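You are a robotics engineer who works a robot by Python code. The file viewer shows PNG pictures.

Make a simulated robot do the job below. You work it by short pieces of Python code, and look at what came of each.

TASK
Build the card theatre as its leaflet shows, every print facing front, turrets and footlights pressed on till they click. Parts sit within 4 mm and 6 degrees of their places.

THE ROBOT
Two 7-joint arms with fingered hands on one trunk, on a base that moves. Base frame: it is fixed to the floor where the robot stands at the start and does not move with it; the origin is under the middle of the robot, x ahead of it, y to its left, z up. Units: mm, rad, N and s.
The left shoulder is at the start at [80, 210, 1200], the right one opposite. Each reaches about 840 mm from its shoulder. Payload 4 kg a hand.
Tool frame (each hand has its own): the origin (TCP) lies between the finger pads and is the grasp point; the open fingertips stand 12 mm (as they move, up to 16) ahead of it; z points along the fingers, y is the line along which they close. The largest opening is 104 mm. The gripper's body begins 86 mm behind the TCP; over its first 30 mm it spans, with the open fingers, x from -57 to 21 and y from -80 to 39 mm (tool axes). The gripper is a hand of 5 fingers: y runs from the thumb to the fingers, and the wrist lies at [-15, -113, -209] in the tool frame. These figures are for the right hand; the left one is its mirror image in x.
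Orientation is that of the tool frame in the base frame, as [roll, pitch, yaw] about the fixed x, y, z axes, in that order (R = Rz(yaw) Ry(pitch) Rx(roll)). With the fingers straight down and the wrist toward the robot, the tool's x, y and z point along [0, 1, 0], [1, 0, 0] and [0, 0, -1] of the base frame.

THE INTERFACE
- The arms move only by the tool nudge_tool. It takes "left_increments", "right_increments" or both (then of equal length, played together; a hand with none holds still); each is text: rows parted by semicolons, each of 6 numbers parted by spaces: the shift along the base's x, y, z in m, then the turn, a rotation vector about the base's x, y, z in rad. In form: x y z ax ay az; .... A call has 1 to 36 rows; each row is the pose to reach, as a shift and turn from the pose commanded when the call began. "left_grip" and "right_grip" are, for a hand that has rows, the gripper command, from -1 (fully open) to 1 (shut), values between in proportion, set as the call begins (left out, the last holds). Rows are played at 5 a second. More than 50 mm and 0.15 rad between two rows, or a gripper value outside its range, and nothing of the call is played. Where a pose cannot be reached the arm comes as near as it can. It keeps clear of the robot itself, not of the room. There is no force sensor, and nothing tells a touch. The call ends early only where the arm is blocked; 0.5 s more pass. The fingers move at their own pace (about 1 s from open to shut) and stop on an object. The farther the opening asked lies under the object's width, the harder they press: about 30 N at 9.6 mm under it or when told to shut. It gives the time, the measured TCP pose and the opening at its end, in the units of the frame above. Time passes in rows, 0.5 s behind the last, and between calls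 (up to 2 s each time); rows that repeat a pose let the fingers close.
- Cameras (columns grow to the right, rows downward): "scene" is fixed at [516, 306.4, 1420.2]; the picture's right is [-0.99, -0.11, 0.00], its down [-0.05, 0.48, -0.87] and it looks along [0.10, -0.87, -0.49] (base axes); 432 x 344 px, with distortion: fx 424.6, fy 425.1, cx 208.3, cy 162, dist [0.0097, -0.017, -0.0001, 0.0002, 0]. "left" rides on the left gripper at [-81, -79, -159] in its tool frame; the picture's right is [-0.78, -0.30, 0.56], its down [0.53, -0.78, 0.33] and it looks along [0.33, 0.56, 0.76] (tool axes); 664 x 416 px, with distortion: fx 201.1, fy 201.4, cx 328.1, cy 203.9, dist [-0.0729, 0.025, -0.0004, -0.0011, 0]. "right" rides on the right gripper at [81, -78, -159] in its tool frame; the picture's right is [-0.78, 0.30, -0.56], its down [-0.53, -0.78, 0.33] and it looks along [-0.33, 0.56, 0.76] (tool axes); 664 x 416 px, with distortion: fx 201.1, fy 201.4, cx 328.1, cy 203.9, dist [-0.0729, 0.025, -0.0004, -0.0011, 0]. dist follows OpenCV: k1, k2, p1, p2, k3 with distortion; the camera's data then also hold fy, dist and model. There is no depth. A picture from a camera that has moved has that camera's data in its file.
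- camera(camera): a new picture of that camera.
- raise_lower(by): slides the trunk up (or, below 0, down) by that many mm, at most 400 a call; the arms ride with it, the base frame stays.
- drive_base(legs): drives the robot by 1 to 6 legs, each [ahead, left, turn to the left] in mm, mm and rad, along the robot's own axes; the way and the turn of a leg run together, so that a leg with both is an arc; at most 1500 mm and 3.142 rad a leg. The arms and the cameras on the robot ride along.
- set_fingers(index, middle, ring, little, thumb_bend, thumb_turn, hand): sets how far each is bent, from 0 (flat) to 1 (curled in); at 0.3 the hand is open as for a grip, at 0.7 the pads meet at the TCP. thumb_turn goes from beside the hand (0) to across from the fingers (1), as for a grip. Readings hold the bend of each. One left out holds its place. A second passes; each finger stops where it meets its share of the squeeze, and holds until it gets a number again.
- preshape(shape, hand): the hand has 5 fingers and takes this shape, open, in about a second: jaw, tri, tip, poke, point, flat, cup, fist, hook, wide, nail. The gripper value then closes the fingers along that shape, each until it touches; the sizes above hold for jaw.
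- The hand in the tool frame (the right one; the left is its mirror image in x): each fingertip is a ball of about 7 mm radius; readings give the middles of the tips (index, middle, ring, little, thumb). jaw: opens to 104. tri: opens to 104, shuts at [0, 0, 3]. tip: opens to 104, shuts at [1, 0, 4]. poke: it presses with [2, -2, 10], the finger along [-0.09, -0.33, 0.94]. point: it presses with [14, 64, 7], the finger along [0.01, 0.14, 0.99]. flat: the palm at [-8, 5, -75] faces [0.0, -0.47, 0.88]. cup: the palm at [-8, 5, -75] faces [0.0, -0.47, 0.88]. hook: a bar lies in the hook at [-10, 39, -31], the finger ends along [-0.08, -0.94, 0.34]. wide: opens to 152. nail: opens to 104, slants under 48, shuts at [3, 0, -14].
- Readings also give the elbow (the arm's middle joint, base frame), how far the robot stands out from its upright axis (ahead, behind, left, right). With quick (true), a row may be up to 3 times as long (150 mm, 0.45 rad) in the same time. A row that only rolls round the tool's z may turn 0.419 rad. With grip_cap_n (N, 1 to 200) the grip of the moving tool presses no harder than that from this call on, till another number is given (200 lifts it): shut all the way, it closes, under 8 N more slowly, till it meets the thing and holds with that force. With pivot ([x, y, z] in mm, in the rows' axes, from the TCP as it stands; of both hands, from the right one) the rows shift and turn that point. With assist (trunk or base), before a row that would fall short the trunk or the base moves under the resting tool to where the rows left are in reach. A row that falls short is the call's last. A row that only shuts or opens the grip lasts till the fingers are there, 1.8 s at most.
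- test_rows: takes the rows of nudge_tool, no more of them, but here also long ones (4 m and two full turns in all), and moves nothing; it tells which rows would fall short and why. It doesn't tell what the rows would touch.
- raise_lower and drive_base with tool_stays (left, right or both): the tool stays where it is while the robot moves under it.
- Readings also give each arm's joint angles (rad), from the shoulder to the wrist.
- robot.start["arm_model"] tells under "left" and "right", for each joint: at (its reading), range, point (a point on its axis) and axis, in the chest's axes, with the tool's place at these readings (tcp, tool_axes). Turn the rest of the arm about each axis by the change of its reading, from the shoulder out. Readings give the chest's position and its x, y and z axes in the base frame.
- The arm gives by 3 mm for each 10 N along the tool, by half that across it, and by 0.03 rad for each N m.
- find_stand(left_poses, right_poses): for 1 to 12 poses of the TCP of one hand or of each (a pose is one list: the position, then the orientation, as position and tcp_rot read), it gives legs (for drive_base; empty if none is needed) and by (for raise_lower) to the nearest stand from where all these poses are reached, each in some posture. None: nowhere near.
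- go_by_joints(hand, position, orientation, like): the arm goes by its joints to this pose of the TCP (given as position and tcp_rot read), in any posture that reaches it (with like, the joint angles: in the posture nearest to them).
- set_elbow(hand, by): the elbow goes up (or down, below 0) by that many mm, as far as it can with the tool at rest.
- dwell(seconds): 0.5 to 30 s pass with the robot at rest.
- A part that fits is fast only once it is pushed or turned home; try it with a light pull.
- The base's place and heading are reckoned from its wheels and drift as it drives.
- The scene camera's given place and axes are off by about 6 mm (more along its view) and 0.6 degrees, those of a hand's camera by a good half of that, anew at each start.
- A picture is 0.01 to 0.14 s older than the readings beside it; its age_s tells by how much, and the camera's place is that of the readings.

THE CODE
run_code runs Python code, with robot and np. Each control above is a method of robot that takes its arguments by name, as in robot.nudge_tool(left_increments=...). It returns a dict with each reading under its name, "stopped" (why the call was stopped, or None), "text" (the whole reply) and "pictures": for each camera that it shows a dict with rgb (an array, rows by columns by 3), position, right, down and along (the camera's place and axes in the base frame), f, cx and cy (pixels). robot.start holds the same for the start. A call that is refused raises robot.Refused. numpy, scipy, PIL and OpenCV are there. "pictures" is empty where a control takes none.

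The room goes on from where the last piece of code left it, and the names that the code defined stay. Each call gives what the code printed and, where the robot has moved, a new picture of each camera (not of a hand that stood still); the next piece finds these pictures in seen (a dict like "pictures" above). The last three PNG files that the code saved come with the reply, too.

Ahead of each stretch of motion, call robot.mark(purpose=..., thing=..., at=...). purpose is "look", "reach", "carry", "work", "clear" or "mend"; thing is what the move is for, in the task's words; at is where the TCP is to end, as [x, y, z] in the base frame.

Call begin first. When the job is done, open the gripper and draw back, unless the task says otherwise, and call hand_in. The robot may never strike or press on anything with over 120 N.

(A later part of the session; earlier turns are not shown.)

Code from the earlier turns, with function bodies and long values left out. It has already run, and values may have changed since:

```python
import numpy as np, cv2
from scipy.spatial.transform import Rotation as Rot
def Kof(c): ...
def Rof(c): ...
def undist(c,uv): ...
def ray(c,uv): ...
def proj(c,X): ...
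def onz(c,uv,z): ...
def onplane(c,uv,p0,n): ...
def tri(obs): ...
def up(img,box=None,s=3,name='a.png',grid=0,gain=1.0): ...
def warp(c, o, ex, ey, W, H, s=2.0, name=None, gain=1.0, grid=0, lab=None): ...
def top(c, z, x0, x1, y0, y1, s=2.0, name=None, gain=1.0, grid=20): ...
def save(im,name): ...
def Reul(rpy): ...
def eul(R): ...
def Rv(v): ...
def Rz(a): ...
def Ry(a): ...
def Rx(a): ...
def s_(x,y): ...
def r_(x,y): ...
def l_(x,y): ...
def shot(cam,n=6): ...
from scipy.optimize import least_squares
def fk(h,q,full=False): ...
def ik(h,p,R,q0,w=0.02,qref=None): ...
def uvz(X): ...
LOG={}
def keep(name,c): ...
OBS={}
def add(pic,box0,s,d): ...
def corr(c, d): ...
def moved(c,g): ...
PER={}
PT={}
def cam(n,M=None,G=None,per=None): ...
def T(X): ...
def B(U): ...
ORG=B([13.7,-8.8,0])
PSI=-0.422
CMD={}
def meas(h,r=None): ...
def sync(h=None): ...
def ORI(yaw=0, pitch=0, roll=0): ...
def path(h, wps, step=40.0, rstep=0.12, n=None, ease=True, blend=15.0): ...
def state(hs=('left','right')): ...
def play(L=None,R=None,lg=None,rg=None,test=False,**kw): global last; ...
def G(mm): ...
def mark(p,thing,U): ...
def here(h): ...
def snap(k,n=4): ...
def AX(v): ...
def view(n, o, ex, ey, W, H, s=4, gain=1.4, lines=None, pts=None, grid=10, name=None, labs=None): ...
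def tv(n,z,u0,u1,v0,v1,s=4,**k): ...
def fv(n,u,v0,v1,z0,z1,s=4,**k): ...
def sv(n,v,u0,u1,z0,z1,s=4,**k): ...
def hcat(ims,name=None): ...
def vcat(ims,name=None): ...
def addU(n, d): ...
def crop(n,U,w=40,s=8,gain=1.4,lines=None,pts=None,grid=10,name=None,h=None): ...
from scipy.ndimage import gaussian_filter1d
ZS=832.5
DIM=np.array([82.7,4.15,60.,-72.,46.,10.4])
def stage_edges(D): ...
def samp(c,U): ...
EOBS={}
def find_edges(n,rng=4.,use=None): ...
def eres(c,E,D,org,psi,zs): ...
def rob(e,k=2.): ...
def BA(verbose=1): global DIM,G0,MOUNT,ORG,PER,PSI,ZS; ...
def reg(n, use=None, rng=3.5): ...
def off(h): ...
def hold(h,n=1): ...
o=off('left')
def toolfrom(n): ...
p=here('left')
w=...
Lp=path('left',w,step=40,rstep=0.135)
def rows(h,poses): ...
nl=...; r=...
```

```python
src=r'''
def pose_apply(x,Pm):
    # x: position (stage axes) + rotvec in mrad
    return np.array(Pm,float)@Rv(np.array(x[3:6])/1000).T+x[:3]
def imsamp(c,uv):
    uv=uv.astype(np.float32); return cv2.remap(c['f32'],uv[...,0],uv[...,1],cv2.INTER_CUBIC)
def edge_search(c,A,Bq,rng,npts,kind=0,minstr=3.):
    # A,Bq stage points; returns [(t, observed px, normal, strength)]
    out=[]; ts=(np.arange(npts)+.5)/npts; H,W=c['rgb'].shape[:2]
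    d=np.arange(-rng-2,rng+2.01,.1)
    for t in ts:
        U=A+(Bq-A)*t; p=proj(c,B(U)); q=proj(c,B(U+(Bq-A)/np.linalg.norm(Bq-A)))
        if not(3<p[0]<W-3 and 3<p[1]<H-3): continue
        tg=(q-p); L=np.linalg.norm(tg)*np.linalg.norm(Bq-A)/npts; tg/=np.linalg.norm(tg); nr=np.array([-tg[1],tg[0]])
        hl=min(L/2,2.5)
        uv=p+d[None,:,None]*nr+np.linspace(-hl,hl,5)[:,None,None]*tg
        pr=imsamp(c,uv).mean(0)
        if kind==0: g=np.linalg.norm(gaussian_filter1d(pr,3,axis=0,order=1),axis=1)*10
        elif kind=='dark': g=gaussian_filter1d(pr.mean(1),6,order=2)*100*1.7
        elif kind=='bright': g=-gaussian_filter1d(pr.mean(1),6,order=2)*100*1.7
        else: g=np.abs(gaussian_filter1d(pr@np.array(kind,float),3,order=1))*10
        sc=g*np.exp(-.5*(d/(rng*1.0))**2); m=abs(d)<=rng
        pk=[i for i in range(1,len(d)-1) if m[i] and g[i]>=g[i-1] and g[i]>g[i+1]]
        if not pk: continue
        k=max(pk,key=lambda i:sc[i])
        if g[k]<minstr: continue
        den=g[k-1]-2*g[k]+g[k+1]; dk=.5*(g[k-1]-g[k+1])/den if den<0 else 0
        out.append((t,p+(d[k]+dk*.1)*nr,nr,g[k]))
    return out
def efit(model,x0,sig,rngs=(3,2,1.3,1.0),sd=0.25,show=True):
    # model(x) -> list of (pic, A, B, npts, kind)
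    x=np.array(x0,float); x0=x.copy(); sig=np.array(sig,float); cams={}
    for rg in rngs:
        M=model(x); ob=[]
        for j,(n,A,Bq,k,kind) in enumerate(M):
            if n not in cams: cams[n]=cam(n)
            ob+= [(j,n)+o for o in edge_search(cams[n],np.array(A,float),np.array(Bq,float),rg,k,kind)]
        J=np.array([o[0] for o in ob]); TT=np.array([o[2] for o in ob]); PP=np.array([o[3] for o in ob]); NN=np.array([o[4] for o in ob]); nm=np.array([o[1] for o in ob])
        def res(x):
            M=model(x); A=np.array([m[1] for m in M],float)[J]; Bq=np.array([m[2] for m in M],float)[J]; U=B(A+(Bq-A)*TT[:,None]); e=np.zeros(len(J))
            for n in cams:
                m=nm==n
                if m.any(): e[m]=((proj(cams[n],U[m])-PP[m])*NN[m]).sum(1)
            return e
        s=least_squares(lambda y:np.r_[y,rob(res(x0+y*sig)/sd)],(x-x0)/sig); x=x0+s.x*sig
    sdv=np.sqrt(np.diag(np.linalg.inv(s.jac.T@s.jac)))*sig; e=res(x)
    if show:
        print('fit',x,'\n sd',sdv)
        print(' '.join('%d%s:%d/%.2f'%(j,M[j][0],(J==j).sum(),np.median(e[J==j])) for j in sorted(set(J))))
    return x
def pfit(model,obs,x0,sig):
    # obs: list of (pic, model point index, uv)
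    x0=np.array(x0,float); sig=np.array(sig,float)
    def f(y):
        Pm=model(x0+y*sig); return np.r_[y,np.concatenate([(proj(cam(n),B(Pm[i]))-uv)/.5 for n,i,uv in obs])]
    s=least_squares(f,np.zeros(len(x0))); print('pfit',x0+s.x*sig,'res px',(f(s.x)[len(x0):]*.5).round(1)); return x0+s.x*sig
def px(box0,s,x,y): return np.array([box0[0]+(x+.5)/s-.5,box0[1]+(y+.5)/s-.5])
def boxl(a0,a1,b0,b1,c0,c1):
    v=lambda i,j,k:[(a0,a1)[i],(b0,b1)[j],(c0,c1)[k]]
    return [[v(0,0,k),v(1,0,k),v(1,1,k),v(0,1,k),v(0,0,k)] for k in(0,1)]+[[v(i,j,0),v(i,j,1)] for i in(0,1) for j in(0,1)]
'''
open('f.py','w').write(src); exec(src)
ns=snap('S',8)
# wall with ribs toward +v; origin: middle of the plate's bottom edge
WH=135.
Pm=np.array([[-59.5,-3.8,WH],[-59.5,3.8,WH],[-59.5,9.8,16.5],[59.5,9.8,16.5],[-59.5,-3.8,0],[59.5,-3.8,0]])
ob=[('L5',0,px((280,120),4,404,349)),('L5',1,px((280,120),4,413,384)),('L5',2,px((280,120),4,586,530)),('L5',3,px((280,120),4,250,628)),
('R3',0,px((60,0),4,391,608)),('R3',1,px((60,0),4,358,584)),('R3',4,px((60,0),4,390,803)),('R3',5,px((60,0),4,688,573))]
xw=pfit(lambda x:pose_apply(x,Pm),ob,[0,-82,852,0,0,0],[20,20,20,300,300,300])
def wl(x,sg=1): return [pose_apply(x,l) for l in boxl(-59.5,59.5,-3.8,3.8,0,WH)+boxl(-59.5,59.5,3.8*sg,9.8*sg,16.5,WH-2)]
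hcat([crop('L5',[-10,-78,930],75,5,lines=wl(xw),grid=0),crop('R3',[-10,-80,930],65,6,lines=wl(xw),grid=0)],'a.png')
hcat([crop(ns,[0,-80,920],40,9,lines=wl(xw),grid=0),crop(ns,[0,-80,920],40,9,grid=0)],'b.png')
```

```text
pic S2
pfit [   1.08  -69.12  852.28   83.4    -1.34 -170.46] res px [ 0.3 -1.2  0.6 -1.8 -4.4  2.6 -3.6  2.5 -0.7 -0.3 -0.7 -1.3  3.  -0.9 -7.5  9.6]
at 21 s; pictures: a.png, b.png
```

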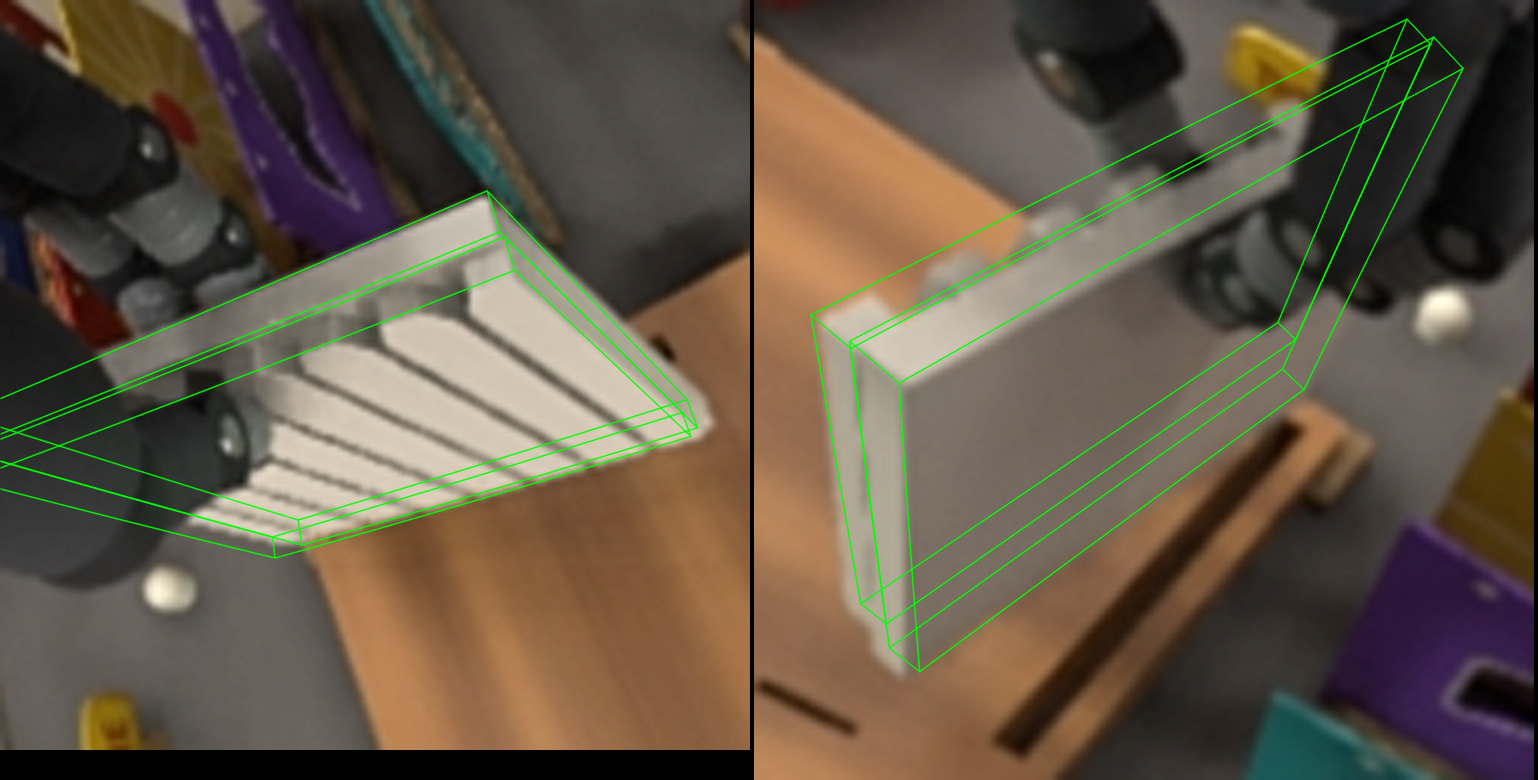

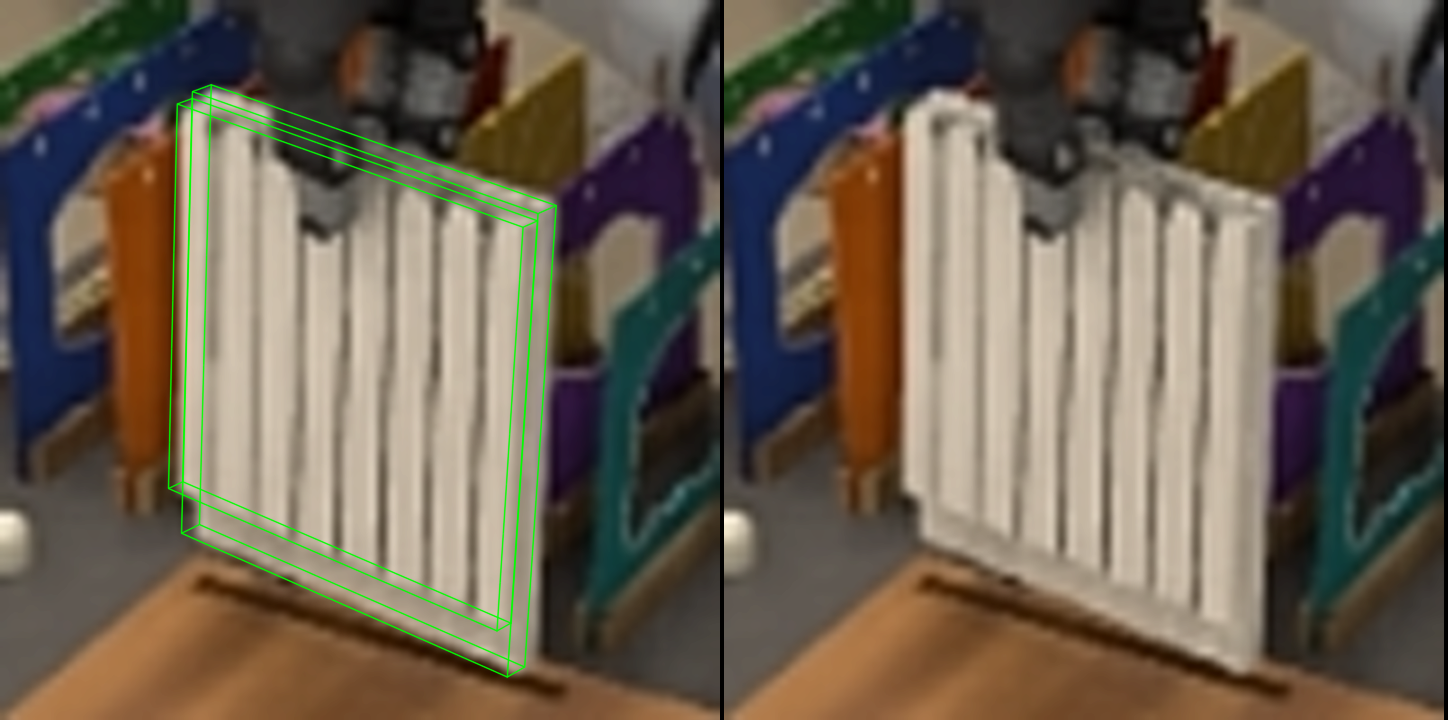

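```python
xw=pfit(lambda x:pose_apply(x,Pm),ob[:-1],[0,-82,852,0,0,0],[20,20,20,300,300,300])
def wall_model(x,Ln,Rn,Sn):
    hl,ht,H,rb,z0=x[6:11]; M=[]
    def a(n,A,Bq,k,kind=0):
        if n: M.append((n,pose_apply(x,A),pose_apply(x,Bq),k,kind))
    a(Ln,[-hl+2,-ht,H],[-20,-ht,H],6); a(Ln,[-hl,-ht,H-3],[-hl,-ht,25],8); a(Ln,[-hl,-ht+1,H],[-hl,ht-1,H],1)
    a(Ln,[-hl+3,rb,z0],[hl-5,rb,z0],10); a(Ln,[hl,rb,z0+5],[hl,rb,55],3); a(Ln,[-hl,rb,z0+5],[-hl,rb,H-10],8)
    for g in(-48,-32,-16): a(Ln,[g-.6,rb-.5,z0+10],[g-.6,rb-.5,H-25],6,'dark')
    a(Rn,[-hl,-ht,H-3],[-hl,-ht,3],8); a(Rn,[-hl+2,-ht,H],[-10,-ht,H],6); a(Rn,[-hl+3,-ht,0],[30,-ht,0],10); a(Rn,[-hl,rb,H-8],[-hl,rb,z0+4],8); a(Rn,[-hl,-ht+1,H],[-hl,ht-1,H],1)
    a(Rn,[-hl,-ht+1.5,0],[-hl,ht-1.5,0],1);a(Rn,[-hl,ht,3],[-hl,ht,z0-4],1)
    a(Sn,[-hl,-ht,H-3],[-hl,-ht,3],8); a(Sn,[hl,rb,z0+4],[hl,rb,H-8],8); a(Sn,[-hl+3,ht,0],[hl-3,ht,0],8); a(Sn,[-hl+3,-ht,H],[-25,-ht,H],3)
    return M
xw=efit(lambda x:wall_model(x,'L5','R3','S2'),np.r_[xw,59.5,3.8,135,9.8,16.5],[5,5,5,60,60,60,.7,.3,1,.5,1])
def wl(x,sg=1):
    hl,ht,H,rb,z0=x[6:11]
    return [pose_apply(x,l) for l in boxl(-hl,hl,-ht,ht,0,H)+boxl(-hl,hl,ht*sg,rb*sg,z0,H-2)]
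hcat([crop('L5',[-10,-78,930],75,5,lines=wl(xw),grid=0),crop('R3',[-10,-80,930],65,6,lines=wl(xw),grid=0)],'a.png')
hcat([crop(ns,[0,-80,920],40,9,lines=wl(xw),grid=0)],'b.png')
```

```text
pfit [  -3.79  -69.84  848.63   82.94   38.93 -193.13] res px [ 0.3 -0.2  0.3 -0.7 -1.2  1.7  0.5  0.2 -0.1  0.   0.3 -1.   0.1  1.9]
fit [  -1.38  -70.37  852.18   88.47   31.5  -202.48   60.84    3.85  132.24   10.02   14.7 ] 
 sd [0.14 0.16 0.3  1.02 1.22 1.62 0.13 0.16 0.32 0.17 0.6 ]
0L5:6/0.12 1L5:8/0.16 2L5:1/0.16 3L5:10/0.07 4L5:3/-0.64 5L5:8/-0.18 6L5:6/0.12 7L5:6/0.19 8L5:6/0.16 9R3:8/0.19 10R3:6/0.14 11R3:10/0.29 12R3:8/0.09 13R3:1/0.14 14R3:1/0.06 15R3:1/0.09 16S2:8/0.32 17S2:8/-0.35 18S2:8/-0.07 19S2:3/-0.81
at 21 s; pictures: a.png, b.png
```

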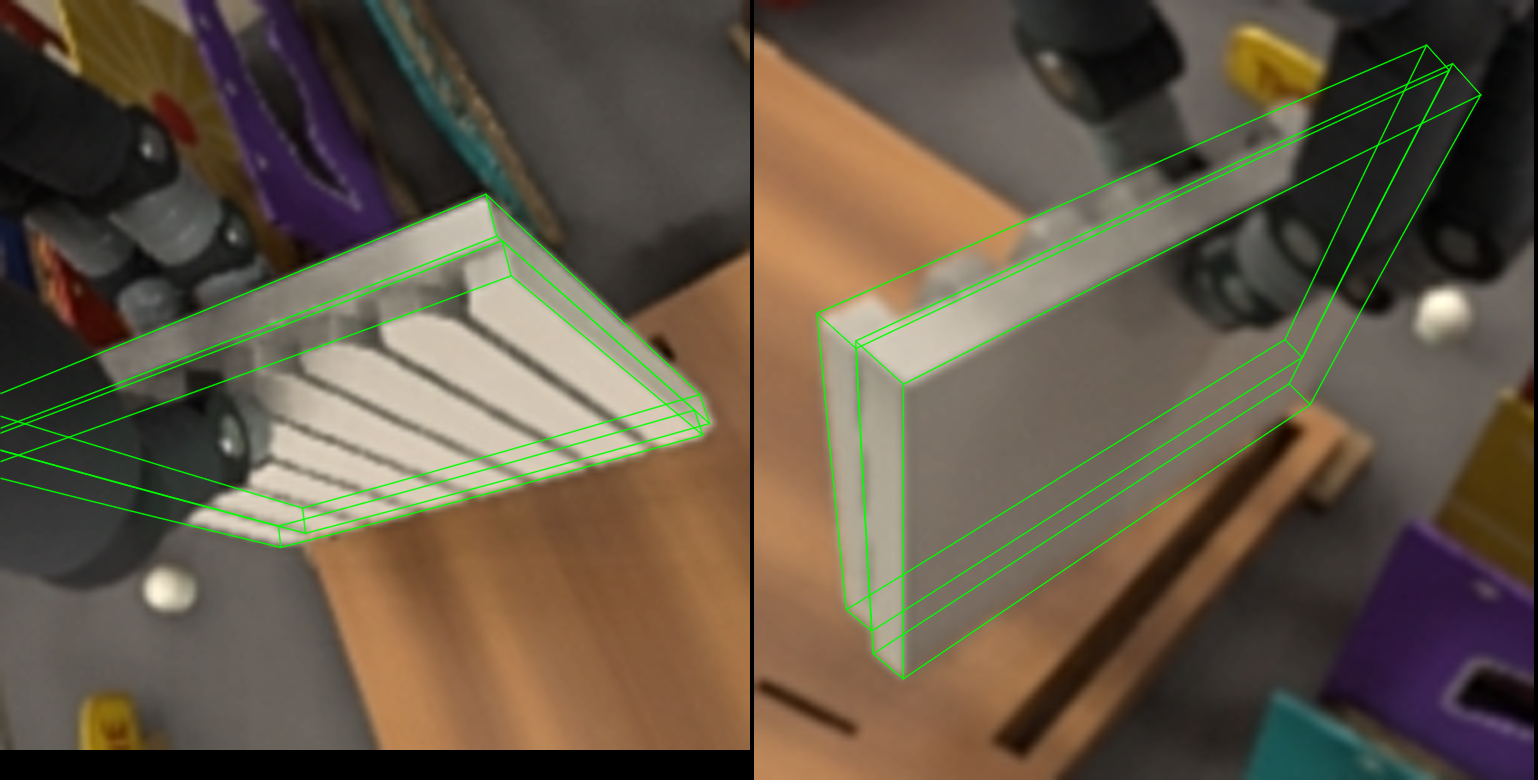

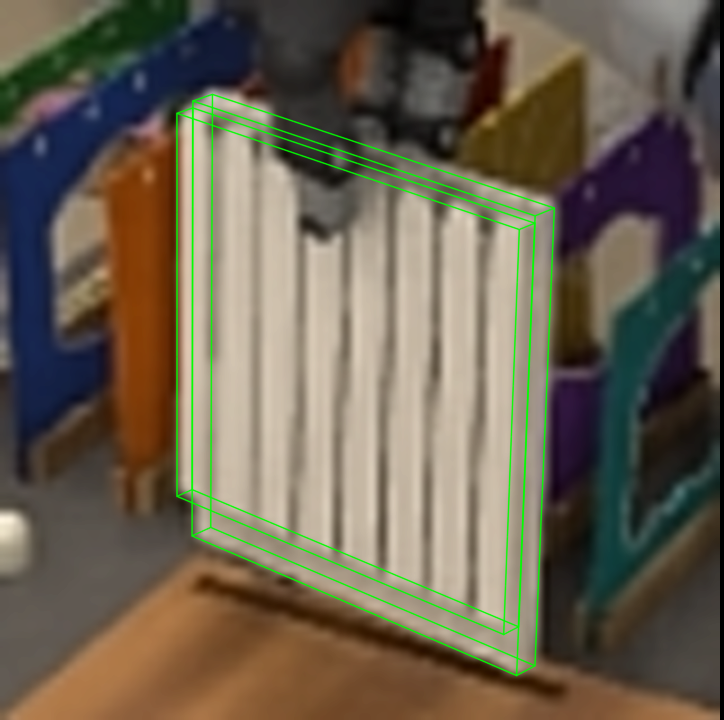

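```python
add('L5',(280,120),4,dict(fl2=(1051,644),fl3=(764,367),fl4=(152,663),peg4=(684,453),peg3=(774,578),peg2=(881,729),peg1=(1026,927),purpR=(118,80),tealR=(208,5),yelR=(48,142),sun=(155,287),sFR=(677,364)))
E=find_edges('L5',2.5,use=lambda ax,val,a: not((ax==1 and val<-70) or (ax==0 and a<-70)))
EOBS.pop('R3'); PER.pop('R3')
BA(1)
print(np.c_[E[:,:2],eres(cam('L5'),E,DIM,ORG,PSI,ZS)].T)
for k in OBS:
    if 'L5' in OBS[k]: print(k,(proj(cam('L5'),PT[k])-OBS[k]['L5']).round(1),end='; ')
PER['R3']=PER['R2'].copy(); reg('R3')
xw=efit(lambda x:wall_model(x,'L5','R3',None),np.r_[xw[:6],59.5,3.8,135,9.8,16.5],[5,5,5,60,60,60,.7,.3,2,.5,2])
xw2=efit(lambda x:wall_model(x,'L5','R3','S2'),xw,[5,5,5,60,60,60,.7,.3,2,.5,2])
tv('L5',ZS,-135,90,-115,115,4,name='a.png')
```

```text
L [2.   2.43 0.98] [ 2.93 -5.3   2.64] sd [1.36 0.89 1.77 1.51 1.4  1.88]
R [ 1.67 -0.51 -1.53] [-4.21  2.05  0.19] sd [1.46 1.12 1.84 1.8  1.44 1.94]
S [ 6.66 -1.75  1.43] [ 5.46 -0.2   0.02] sd [2.03 2.5  1.9  1.57 2.57 1.85]
G [ -0.28   1.15 -13.54] DIM [ 82.59   4.07  59.88 -71.76  45.82  10.38] ORG [ 648.34 -534.35    0.  ] ZS 832.83 PSI -0.4212 sd [0.38 0.37 2.51 2.3 ]
L0 [-0.24  0.11  0.12 -0.58 -0.84  0.76] (28, np.float64(0.06))
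L1 [-0.45  0.14 -0.09  0.32 -0.27 -0.78] (41, np.float64(0.09))
L2 [ 0.54 -0.36 -0.51  0.7   1.37  0.32] (52, np.float64(0.05))
L3 [-0.23 -0.3   0.19  0.17 -0.9  -0.32] (24, np.float64(0.05))
L4 [ 0.2   0.48  0.17 -1.43 -0.22 -0.88] (23, np.float64(0.09))
L5 [ 0.21 -0.02  0.13  0.99  0.52  1.08] (32, np.float64(0.1))
R0 [ 0.13  0.19  0.17 -0.87  0.88 -0.39] (23, np.float64(0.18))
R1 [-0.1  -0.24 -0.01  0.51 -1.54  1.54] (16, np.float64(0.09))
R2 [-0.    0.05 -0.19  0.1   0.79 -1.14] (52, np.float64(0.06))
[[ 0.    1.    2.    3.    4.    5.    6.    7.    8.    9.   10.   11.   12.   13.   14.   15.   16.   17.   18.   19.   40.   41.   42.   43.   44.   45.
  46.   47.   48.   49.   50.   51.  ]
 [ 1.    1.    1.    1.    1.    1.    1.    1.    1.    1.    1.    1.    1.    1.    1.    1.    1.    1.    0.    0.    0.    0.    1.    1.    0.    0.
   1.    1.    0.    0.    1.    1.  ]
 [ 0.11 -0.04  0.09 -0.11  0.2  -0.21  0.2  -0.2   0.16 -0.22  0.17 -0.23  0.2  -0.27  0.19 -0.28  0.15 -0.22 -0.06 -0.07  0.05  0.08  0.02  0.01 -0.03 -0.
  -0.05  0.06 -0.01  0.01  0.02 -0.09]]
tealR [0.  0.1]; purpR [ 0.1 -0.2]; yelR [0.2 0. ]; sFR [-2.   0.1]; peg4 [ 0.1 -0. ]; peg3 [-0.  0.]; peg2 [0.1 0.3]; fl2 [-0.  -0.1]; fl3 [-0.  -0.3]; fl4 [-0.3  0. ]; sun [ 0.3 -0. ]; peg1 [ 0.1 -0.1]; R3 edges 52 per [ 0.1   0.2  -0.09  0.41  0.66 -1.04] med 0.05
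fit [  -1.08  -70.39  853.59   87.7    32.01 -200.29   61.08    3.92  131.13    9.88   13.29] 
 sd [0.15 0.24 0.66 1.21 1.28 1.8  0.14 0.17 0.69 0.18 1.07]
0L5:6/0.01 1L5:8/0.10 2L5:1/0.18 3L5:10/0.05 4L5:3/-0.83 5L5:8/-0.06 6L5:6/0.02 7L5:6/0.06 8L5:6/0.05 9R3:8/0.13 10R3:6/0.15 11R3:10/0.14 12R3:8/0.01 13R3:1/0.12 14R3:1/0.14 15R3:1/0.05
fit [  -1.18  -70.35  853.33   87.83   31.78 -203.56   60.96    4.05  131.46    9.75   13.01] 
 sd [0.15 0.16 0.31 1.02 1.21 1.59 0.14 0.17 0.34 0.18 0.69]
0L5:6/0.08 1L5:8/0.13 2L5:1/0.17 3L5:10/-0.02 4L5:3/-0.52 5L5:8/-0.14 6L5:6/0.09 7L5:6/0.16 8L5:6/0.17 9R3:8/0.18 10R3:6/0.17 11R3:10/0.33 12R3:8/0.01 13R3:1/0.14 14R3:1/0.11 15R3:1/-0.14 16S2:8/0.30 17S2:8/-0.38 18S2:8/0.05 19S2:3/-0.85
at 21 s; pictures: a.png
```

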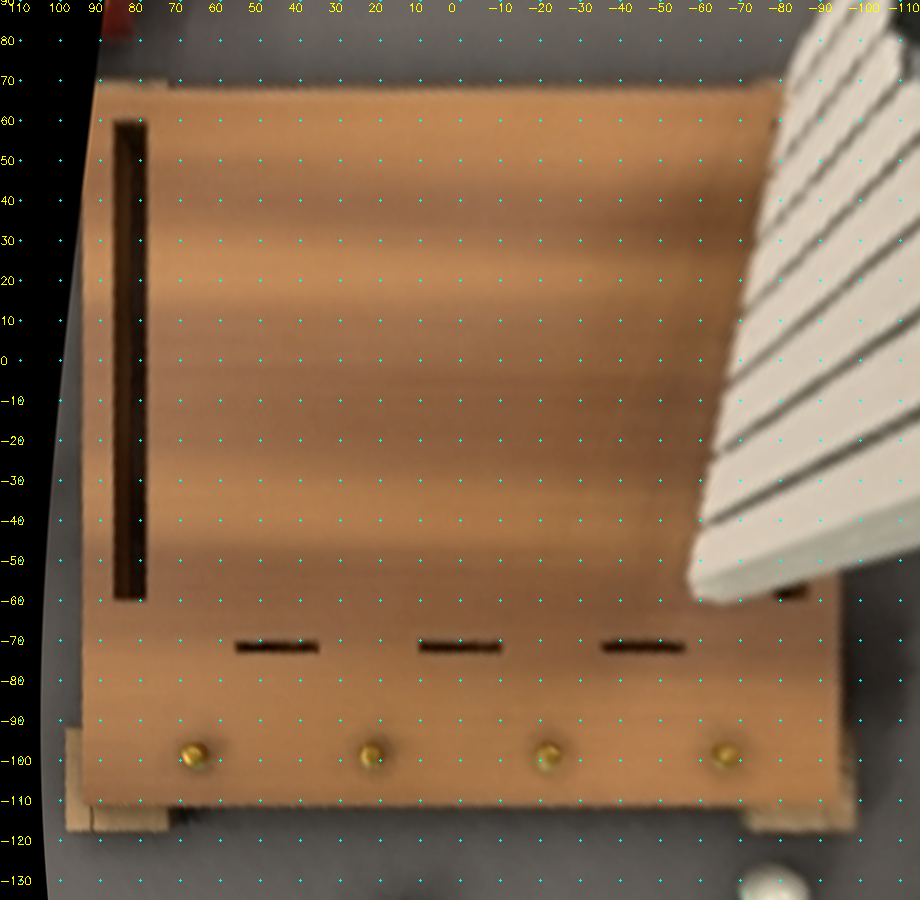

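```python
def correct(h,x,tgt,rot=(0,0,0)):
    # part now at pose x (stage axes); returns the commanded tool pose that puts it at tgt
    D=Rv(np.array(rot,float)/1000)@Rv(np.array(x[3:6])/1000).T
    p=here(h); pn=np.array(tgt,float)+D@(p+off(h)-x[:3])-off(h)
    return pn,Rz(PSI)@D@Rz(PSI).T@CMD[h][1]
x=xw.copy(); x[:3]=pose_apply(xw,[-1.7,0,0])
pn,Rn=correct('left',x,[0,-82.6,ZS+8]); print(pn)
mark('carry','side wall',pn)
r=play(path('left',[(pn,Rn)],step=10,rstep=.07))
print(r['left_fingertips'])
nouse=lambda ax,val,a: not((ax==1 and val<-70) or (ax==0 and a<-70))
nl=snap('L'); reg(nl,nouse); nr=snap('R'); PER[nr]=PER['R2'].copy(); ns=snap('S',6)
x0=np.r_[0,-82.6,ZS+8,0,0,0,59.3,3.9,132,9.9,14]
hcat([crop(nl,[-10,-78,910],75,5,lines=wl(x0),grid=0),crop(nr,[-10,-80,910],65,6,lines=wl(x0),grid=0)],'a.png')
```

```text
[  0.54 -82.55 962.55]
t 22.1 chest z 1289.7
left at [ -0.41 -82.09 963.5 ] off [-0.96  0.46  0.95] rot off [ 0.9  -0.79 -1.82] gap 6.3 q [-0.9   0.68  0.77  1.42  0.21 -1.62 -1.16] elb [-296.   64. 1046.]
[[-1.7, 10.8, 3.7], [9.9, 6.3, 2.0], [25.2, -4.0, -66.2], [37.7, -6.1, -69.8], [-5.3, -12.1, 1.8]]
pic L6
L6 edges 13 per [ 0.29  0.1   0.36 -0.15 -0.17  0.01] med 0.1
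pic R4
pic S3
at 22 s; pictures: scene, left, a.png
```

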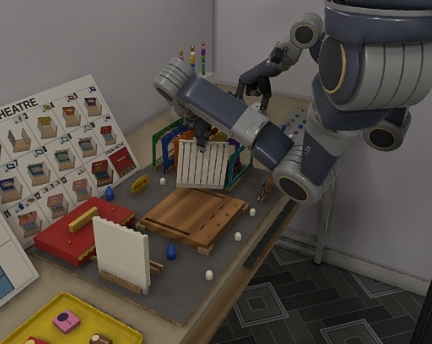

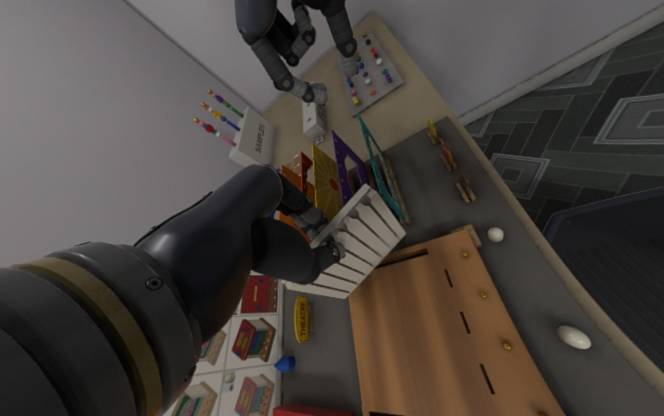

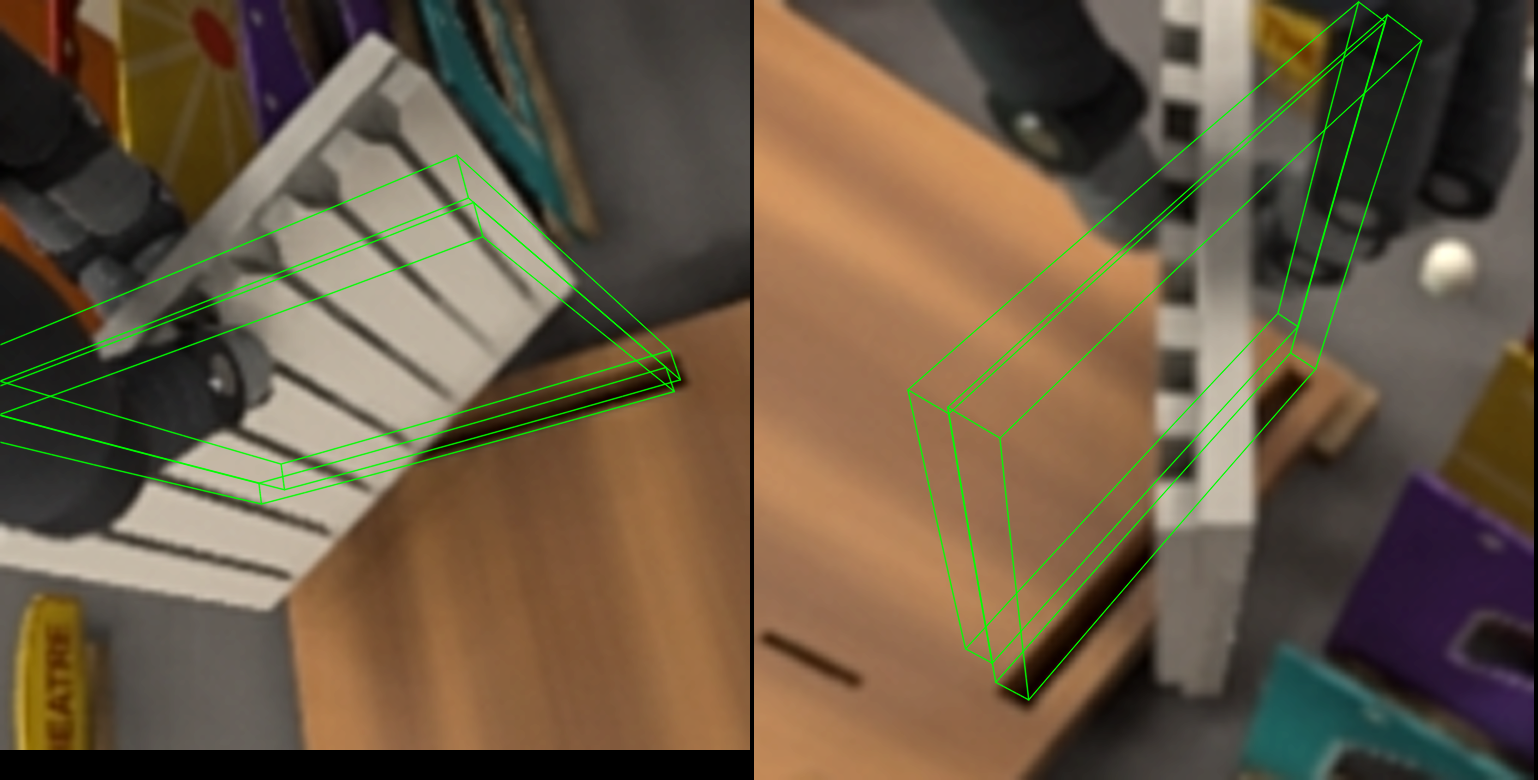

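```python
mark('mend','side wall',here('left')+[0,2,5])
r=play(path('left',[(here('left')+[0,2,5],None)],n=4,ease=False),grip_cap_n=10)
print(r['left_fingertips'],r['left_bend'])
```

```text
t 23.4 chest z 1289.7
left at [ -0.82 -80.19 969.  ] off [-1.37  0.36  1.45] rot off [ 2.07 -1.57 -2.8 ] gap 7.8 q [-0.9   0.68  0.77  1.44  0.21 -1.64 -1.16] elb [-295.   62. 1050.]
[[-8.4, 9.5, 3.7], [8.2, 11.0, 4.4], [25.2, -4.0, -66.2], [37.7, -6.1, -69.8], [1.2, -13.9, 2.7]] [0.67, 0.67, 1.0, 1.0, 0.65, 1.0]
at 23 s; pictures: scene, left
```

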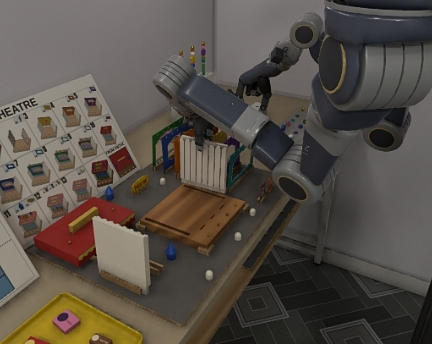

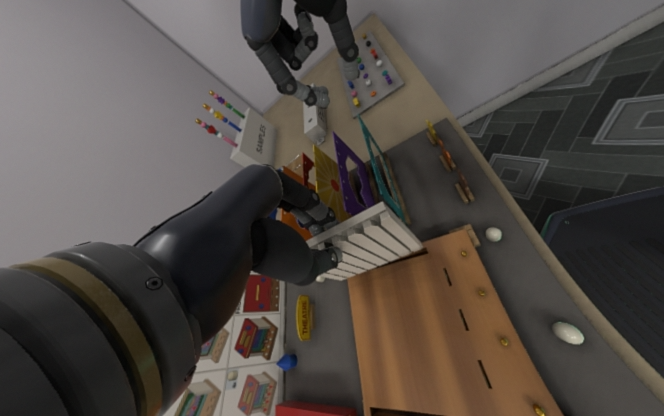

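```python
nl=snap('L'); reg(nl,nouse); nr=snap('R'); PER[nr]=PER['R3'].copy(); ns=snap('S',6)
x0=np.r_[0,-80.6,ZS+13,0,0,0,59.3,3.9,132,9.9,14]
up(LOG[nl]['rgb'],(280,160,460,340),5,'a.png',gain=1.4,grid=20);up(LOG[nr]['rgb'],(110,60,270,240),5,'b.png',gain=1.4,grid=20)
```

```text
pic L7
L7 edges 17 per [-0.51  0.05 -0.13 -1.03 -1.22  0.54] med 0.06
pic R5
pic S4
at 23 s; pictures: a.png, b.png
```

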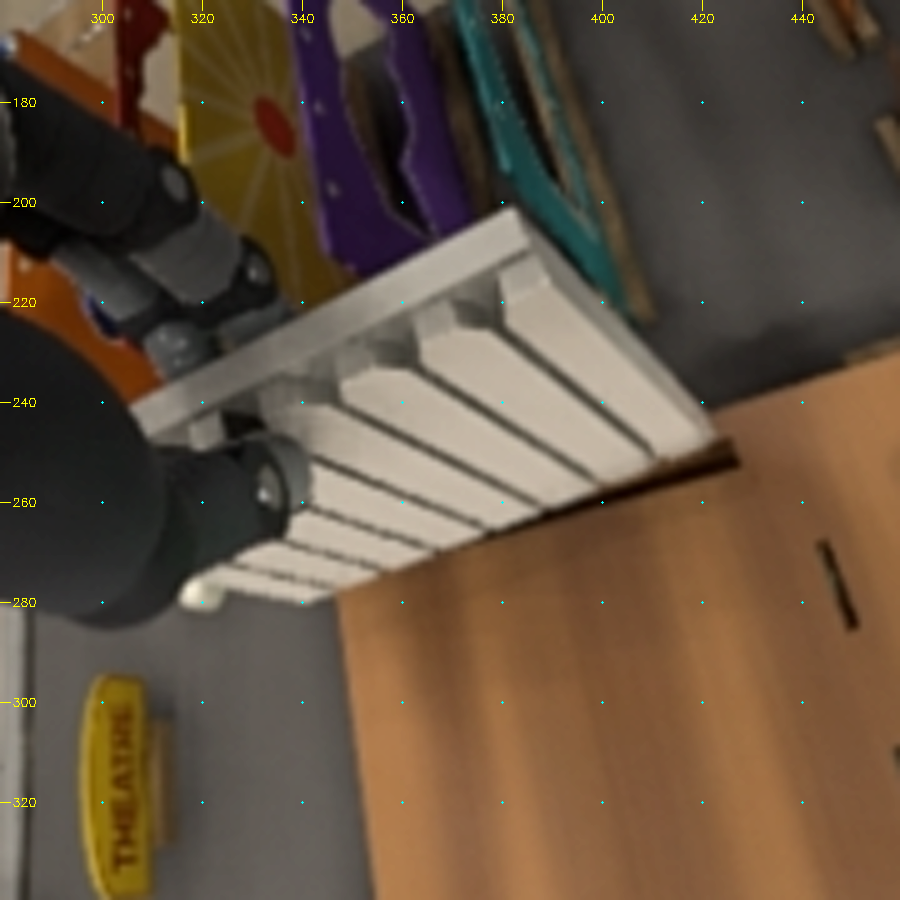

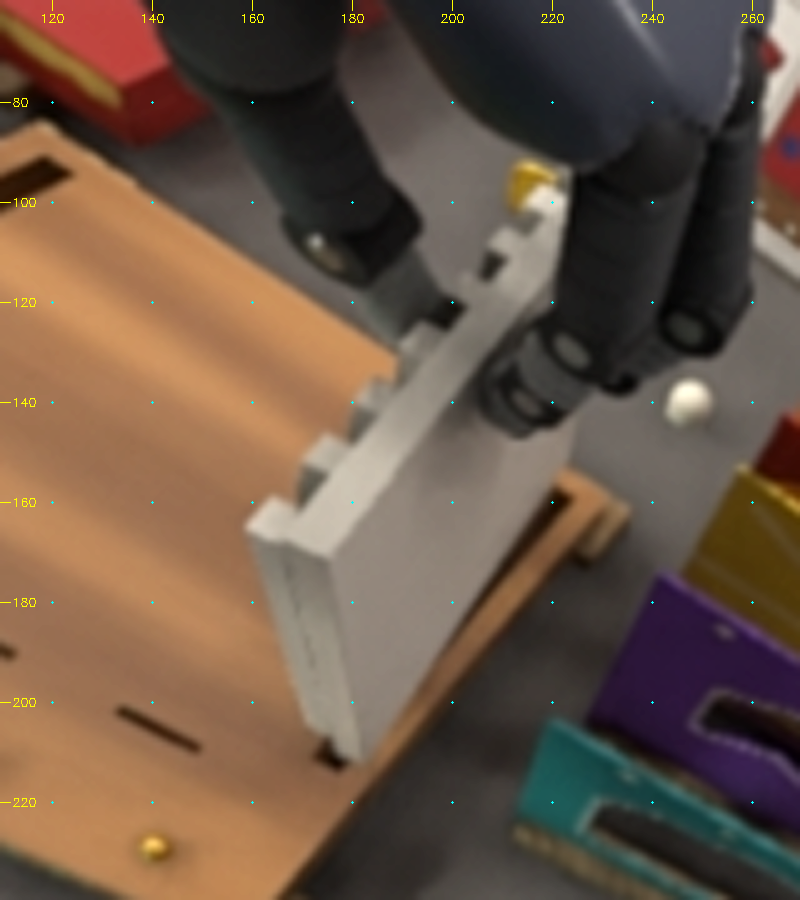

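```python
WH=132.
Pm=np.array([[-59.3,-3.9,WH],[-59.3,3.9,WH],[-59.3,9.8,15],[59.3,9.8,15],[-59.3,-3.9,0]])
ob=[(nl,0,px((280,160),5,514,206)),(nl,1,px((280,160),5,533,246)),(nl,2,px((280,160),5,716,438)),(nl,3,px((280,160),5,312,603)),
(nr,0,px((110,60),5,327,558)),(nr,1,px((110,60),5,283,536)),(nr,4,px((110,60),5,362,764))]
xw=pfit(lambda x:pose_apply(x,Pm),ob,[0,-82,846,0,0,0],[20,20,20,300,300,300])
def wall_model(x,Ln,Rn,Sn):
    hl,ht,H,rb,z0,g0=x[6:12]; M=[]
    def a(n,A,Bq,k,kind=0):
        if n: M.append((n,pose_apply(x,A),pose_apply(x,Bq),k,kind))
    a(Ln,[-hl+2,-ht,H],[-20,-ht,H],6); a(Ln,[-hl,-ht,H-3],[-hl,-ht,25],8); a(Ln,[-hl,-ht+1,H],[-hl,ht-1,H],1)
    a(Ln,[-hl+3,rb,z0],[hl-5,rb,z0],10); a(Ln,[hl,rb,z0+3],[hl,rb,38],3)
    for g in(-48,-32,-16,0,16,32): a(Ln,[g+g0,rb,z0+5],[g+g0,rb,H-25 if g<0 else 70],4,'dark')
    a(Rn,[-hl,-ht,H-3],[-hl,-ht,3],8); a(Rn,[-hl+2,-ht,H],[-10,-ht,H],6); a(Rn,[-hl+3,-ht,0],[50,-ht,0],10); a(Rn,[-hl,rb,H-8],[-hl,rb,z0+4],8); a(Rn,[-hl,-ht+1,H],[-hl,ht-1,H],1)
    a(Rn,[-hl,-ht+1.5,0],[-hl,ht-1.5,0],1);a(Rn,[-hl,ht,3],[-hl,ht,z0-4],1); a(Rn,[hl,-ht,3],[hl,-ht,25],2)
    a(Sn,[-hl,-ht,H-3],[-hl,-ht,3],8); a(Sn,[hl,rb,z0+4],[hl,rb,H-8],8); a(Sn,[-hl+3,ht,0],[hl-3,ht,0],8)
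    return M
xw=efit(lambda x:wall_model(x,nl,nr,None),np.r_[xw[:6],59.5,3.9,132,9.8,15,0],[5,5,5,60,60,60,.7,.3,2,.5,2,1])
xw2=efit(lambda x:wall_model(x,nl,nr,ns),xw,[5,5,5,60,60,60,.7,.3,2,.5,2,1])
hcat([crop(nl,[-10,-78,910],75,5,lines=wl(xw),grid=0),crop(nr,[-10,-80,910],65,6,lines=wl(xw),grid=0)],'a.png')
hcat([crop(ns,[0,-80,920],40,9,lines=wl(xw),grid=0)],'b.png')
```

```text
pfit [  0.74 -82.53 845.9  -18.69 -30.02 110.74] res px [-0.2 -0.  -0.6 -0.2 -0.2  0.8  0.3 -0.   0.   0.2 -0.6  0.2  0.5  0.5]
fit [  2.01 -82.41 844.19 -14.56 -34.5  102.15  59.98   3.85 134.42   9.92  17.94  -0.05] 
 sd [0.23 0.18 0.78 1.18 1.49 1.41 0.22 0.16 0.81 0.19 0.99 0.22]
0L7:6/-0.02 1L7:8/-0.07 2L7:1/0.05 3L7:10/-0.01 4L7:3/0.07 5L7:4/0.05 6L7:4/-0.02 7L7:4/-0.00 8L7:4/-0.05 9L7:4/-0.00 10L7:4/0.01 11R5:8/-0.12 12R5:6/0.08 13R5:10/-0.15 14R5:8/-0.05 15R5:1/0.17 16R5:1/-0.19 17R5:1/-0.05 18R5:2/0.13
fit [  1.68 -82.67 846.24 -15.97 -33.15 102.9   59.88   3.74 132.32  10.14  16.03   0.14] 
 sd [0.16 0.16 0.33 1.02 1.39 1.38 0.13 0.17 0.37 0.18 0.63 0.16]
0L7:6/0.01 1L7:8/-0.10 2L7:1/0.05 3L7:10/0.01 4L7:3/0.16 5L7:4/0.07 6L7:4/-0.03 7L7:4/-0.02 8L7:4/-0.03 9L7:4/-0.01 10L7:4/-0.00 11R5:8/-0.18 12R5:6/0.11 13R5:10/-0.18 14R5:8/0.03 15R5:1/0.19 16R5:1/0.04 17R5:1/0.21 18R5:2/0.13 19S4:8/0.09 20S4:8/-0.04 21S4:8/-0.13
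at 23 s; pictures: a.png, b.png
```

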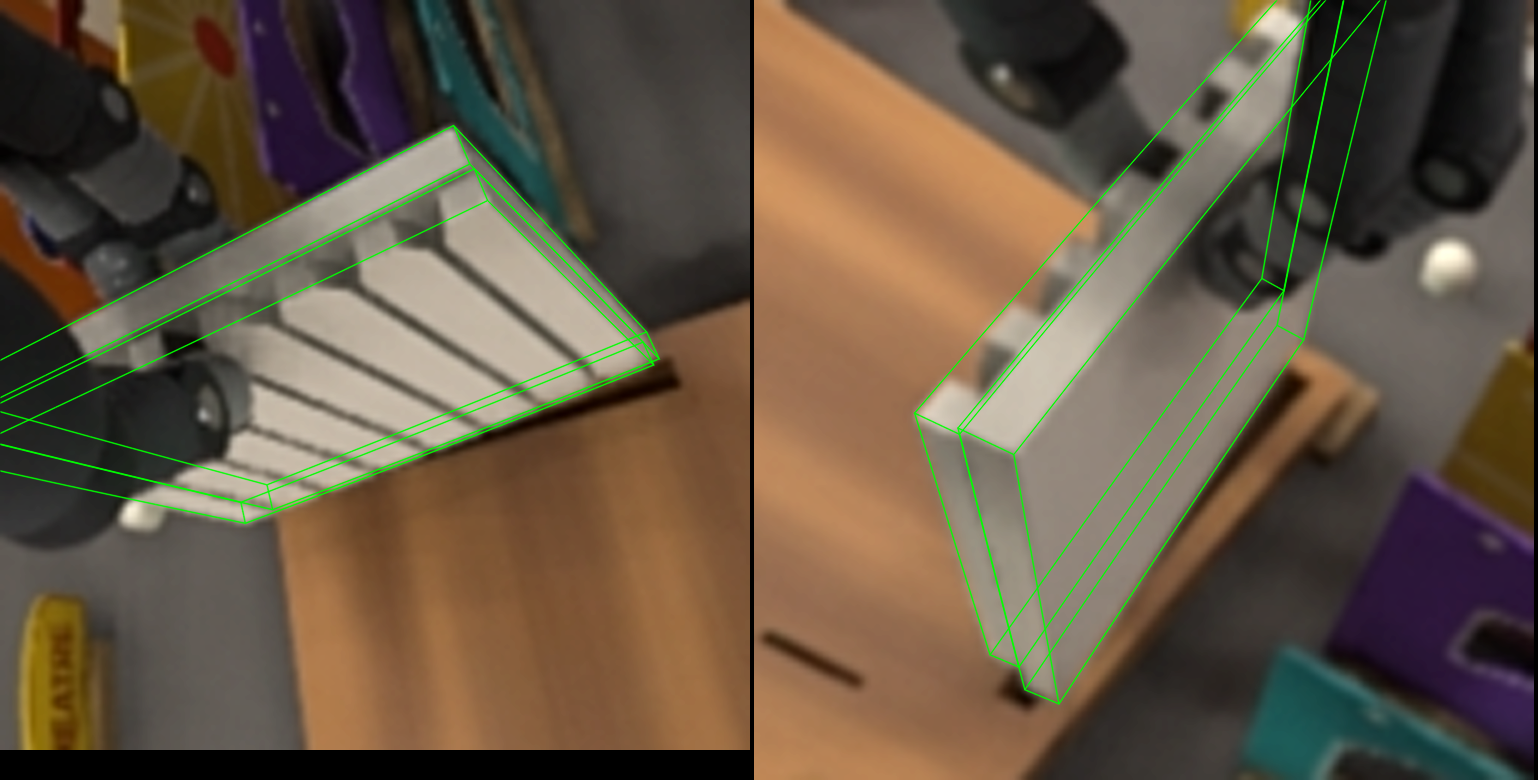

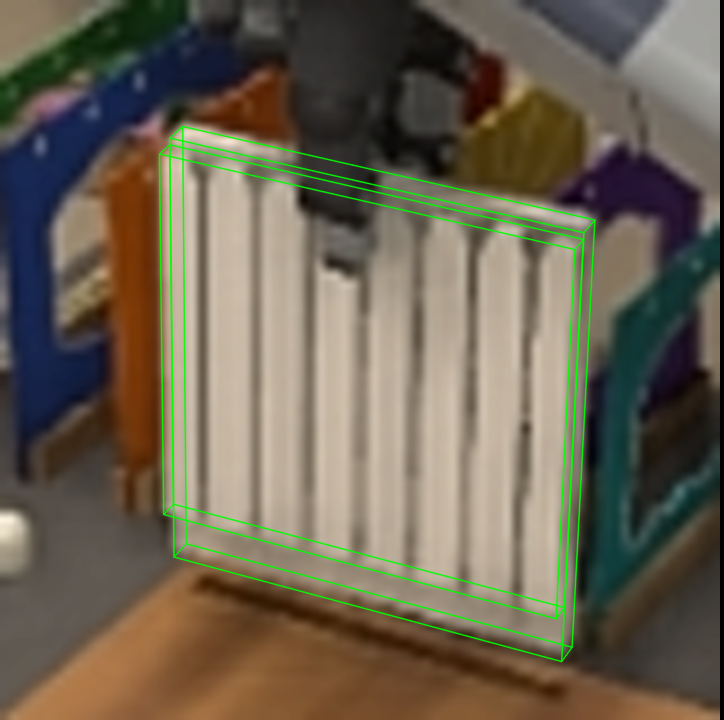

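```python
x=xw2.copy(); x[2]=845.8
pn,Rn=correct('left',x,[0,-82.6,ZS+4]); print(pn)
mark('carry','side wall',pn)
r=play(path('left',[(pn,Rn)],step=5,rstep=.04))
print(r['left_fingertips'])
nl=snap('L'); reg(nl,nouse); nr=snap('R'); PER[nr]=PER['R3'].copy(); ns=snap('S',6)
x0=np.r_[0,-82.6,ZS+4,0,0,0,59.9,3.85,132.8,10,16.4,0]
xw2=efit(lambda x:wall_model(x,nl,nr,ns),x0,[5,5,5,60,60,60,.2,.1,.5,.2,.5,.2])
hcat([crop(nl,[-10,-78,900],75,5,lines=wl(xw2),grid=0),crop(nr,[-10,-80,900],65,6,lines=wl(xw2),grid=0)],'a.png')
```

```text
[  3.11 -82.41 958.62]
t 24.9 chest z 1289.7
left at [  2.15 -81.93 960.  ] off [-0.97  0.48  1.38] rot off [-2.95 -0.63 -0.74] gap 8.7 q [-0.83  0.73  0.74  1.32  0.22 -1.68 -1.24] elb [-277.   63. 1056.]
[[-8.4, 9.5, 3.7], [8.4, 11.5, 2.3], [25.2, -4.0, -66.2], [37.7, -6.1, -69.8], [-0.1, -14.3, 2.9]]
pic L8
L8 edges 12 per [ 0.53  0.01  0.62  0.82  0.18 -0.43] med 0.05
pic R6
pic S5
fit [  3.88 -84.25 836.61 -18.08 -24.86  22.56  59.93   3.77 132.48  10.    16.41   0.08] 
 sd [0.14 0.11 0.24 0.97 1.38 1.39 0.1  0.09 0.27 0.11 0.38 0.12]
0L8:6/-0.02 1L8:8/-0.14 2L8:1/0.12 3L8:10/0.02 4L8:3/0.14 5L8:4/0.19 6L8:4/-0.02 7L8:4/-0.03 8L8:4/-0.03 9L8:4/-0.05 10L8:4/-0.04 11R6:8/-0.24 12R6:6/-0.04 13R6:10/-0.12 14R6:8/-0.03 15R6:1/0.27 16R6:1/0.16 17R6:1/-0.19 18R6:2/0.13 19S5:8/0.02 20S5:8/-0.05 21S5:8/-0.08
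at 25 s; pictures: scene, left, a.png
```

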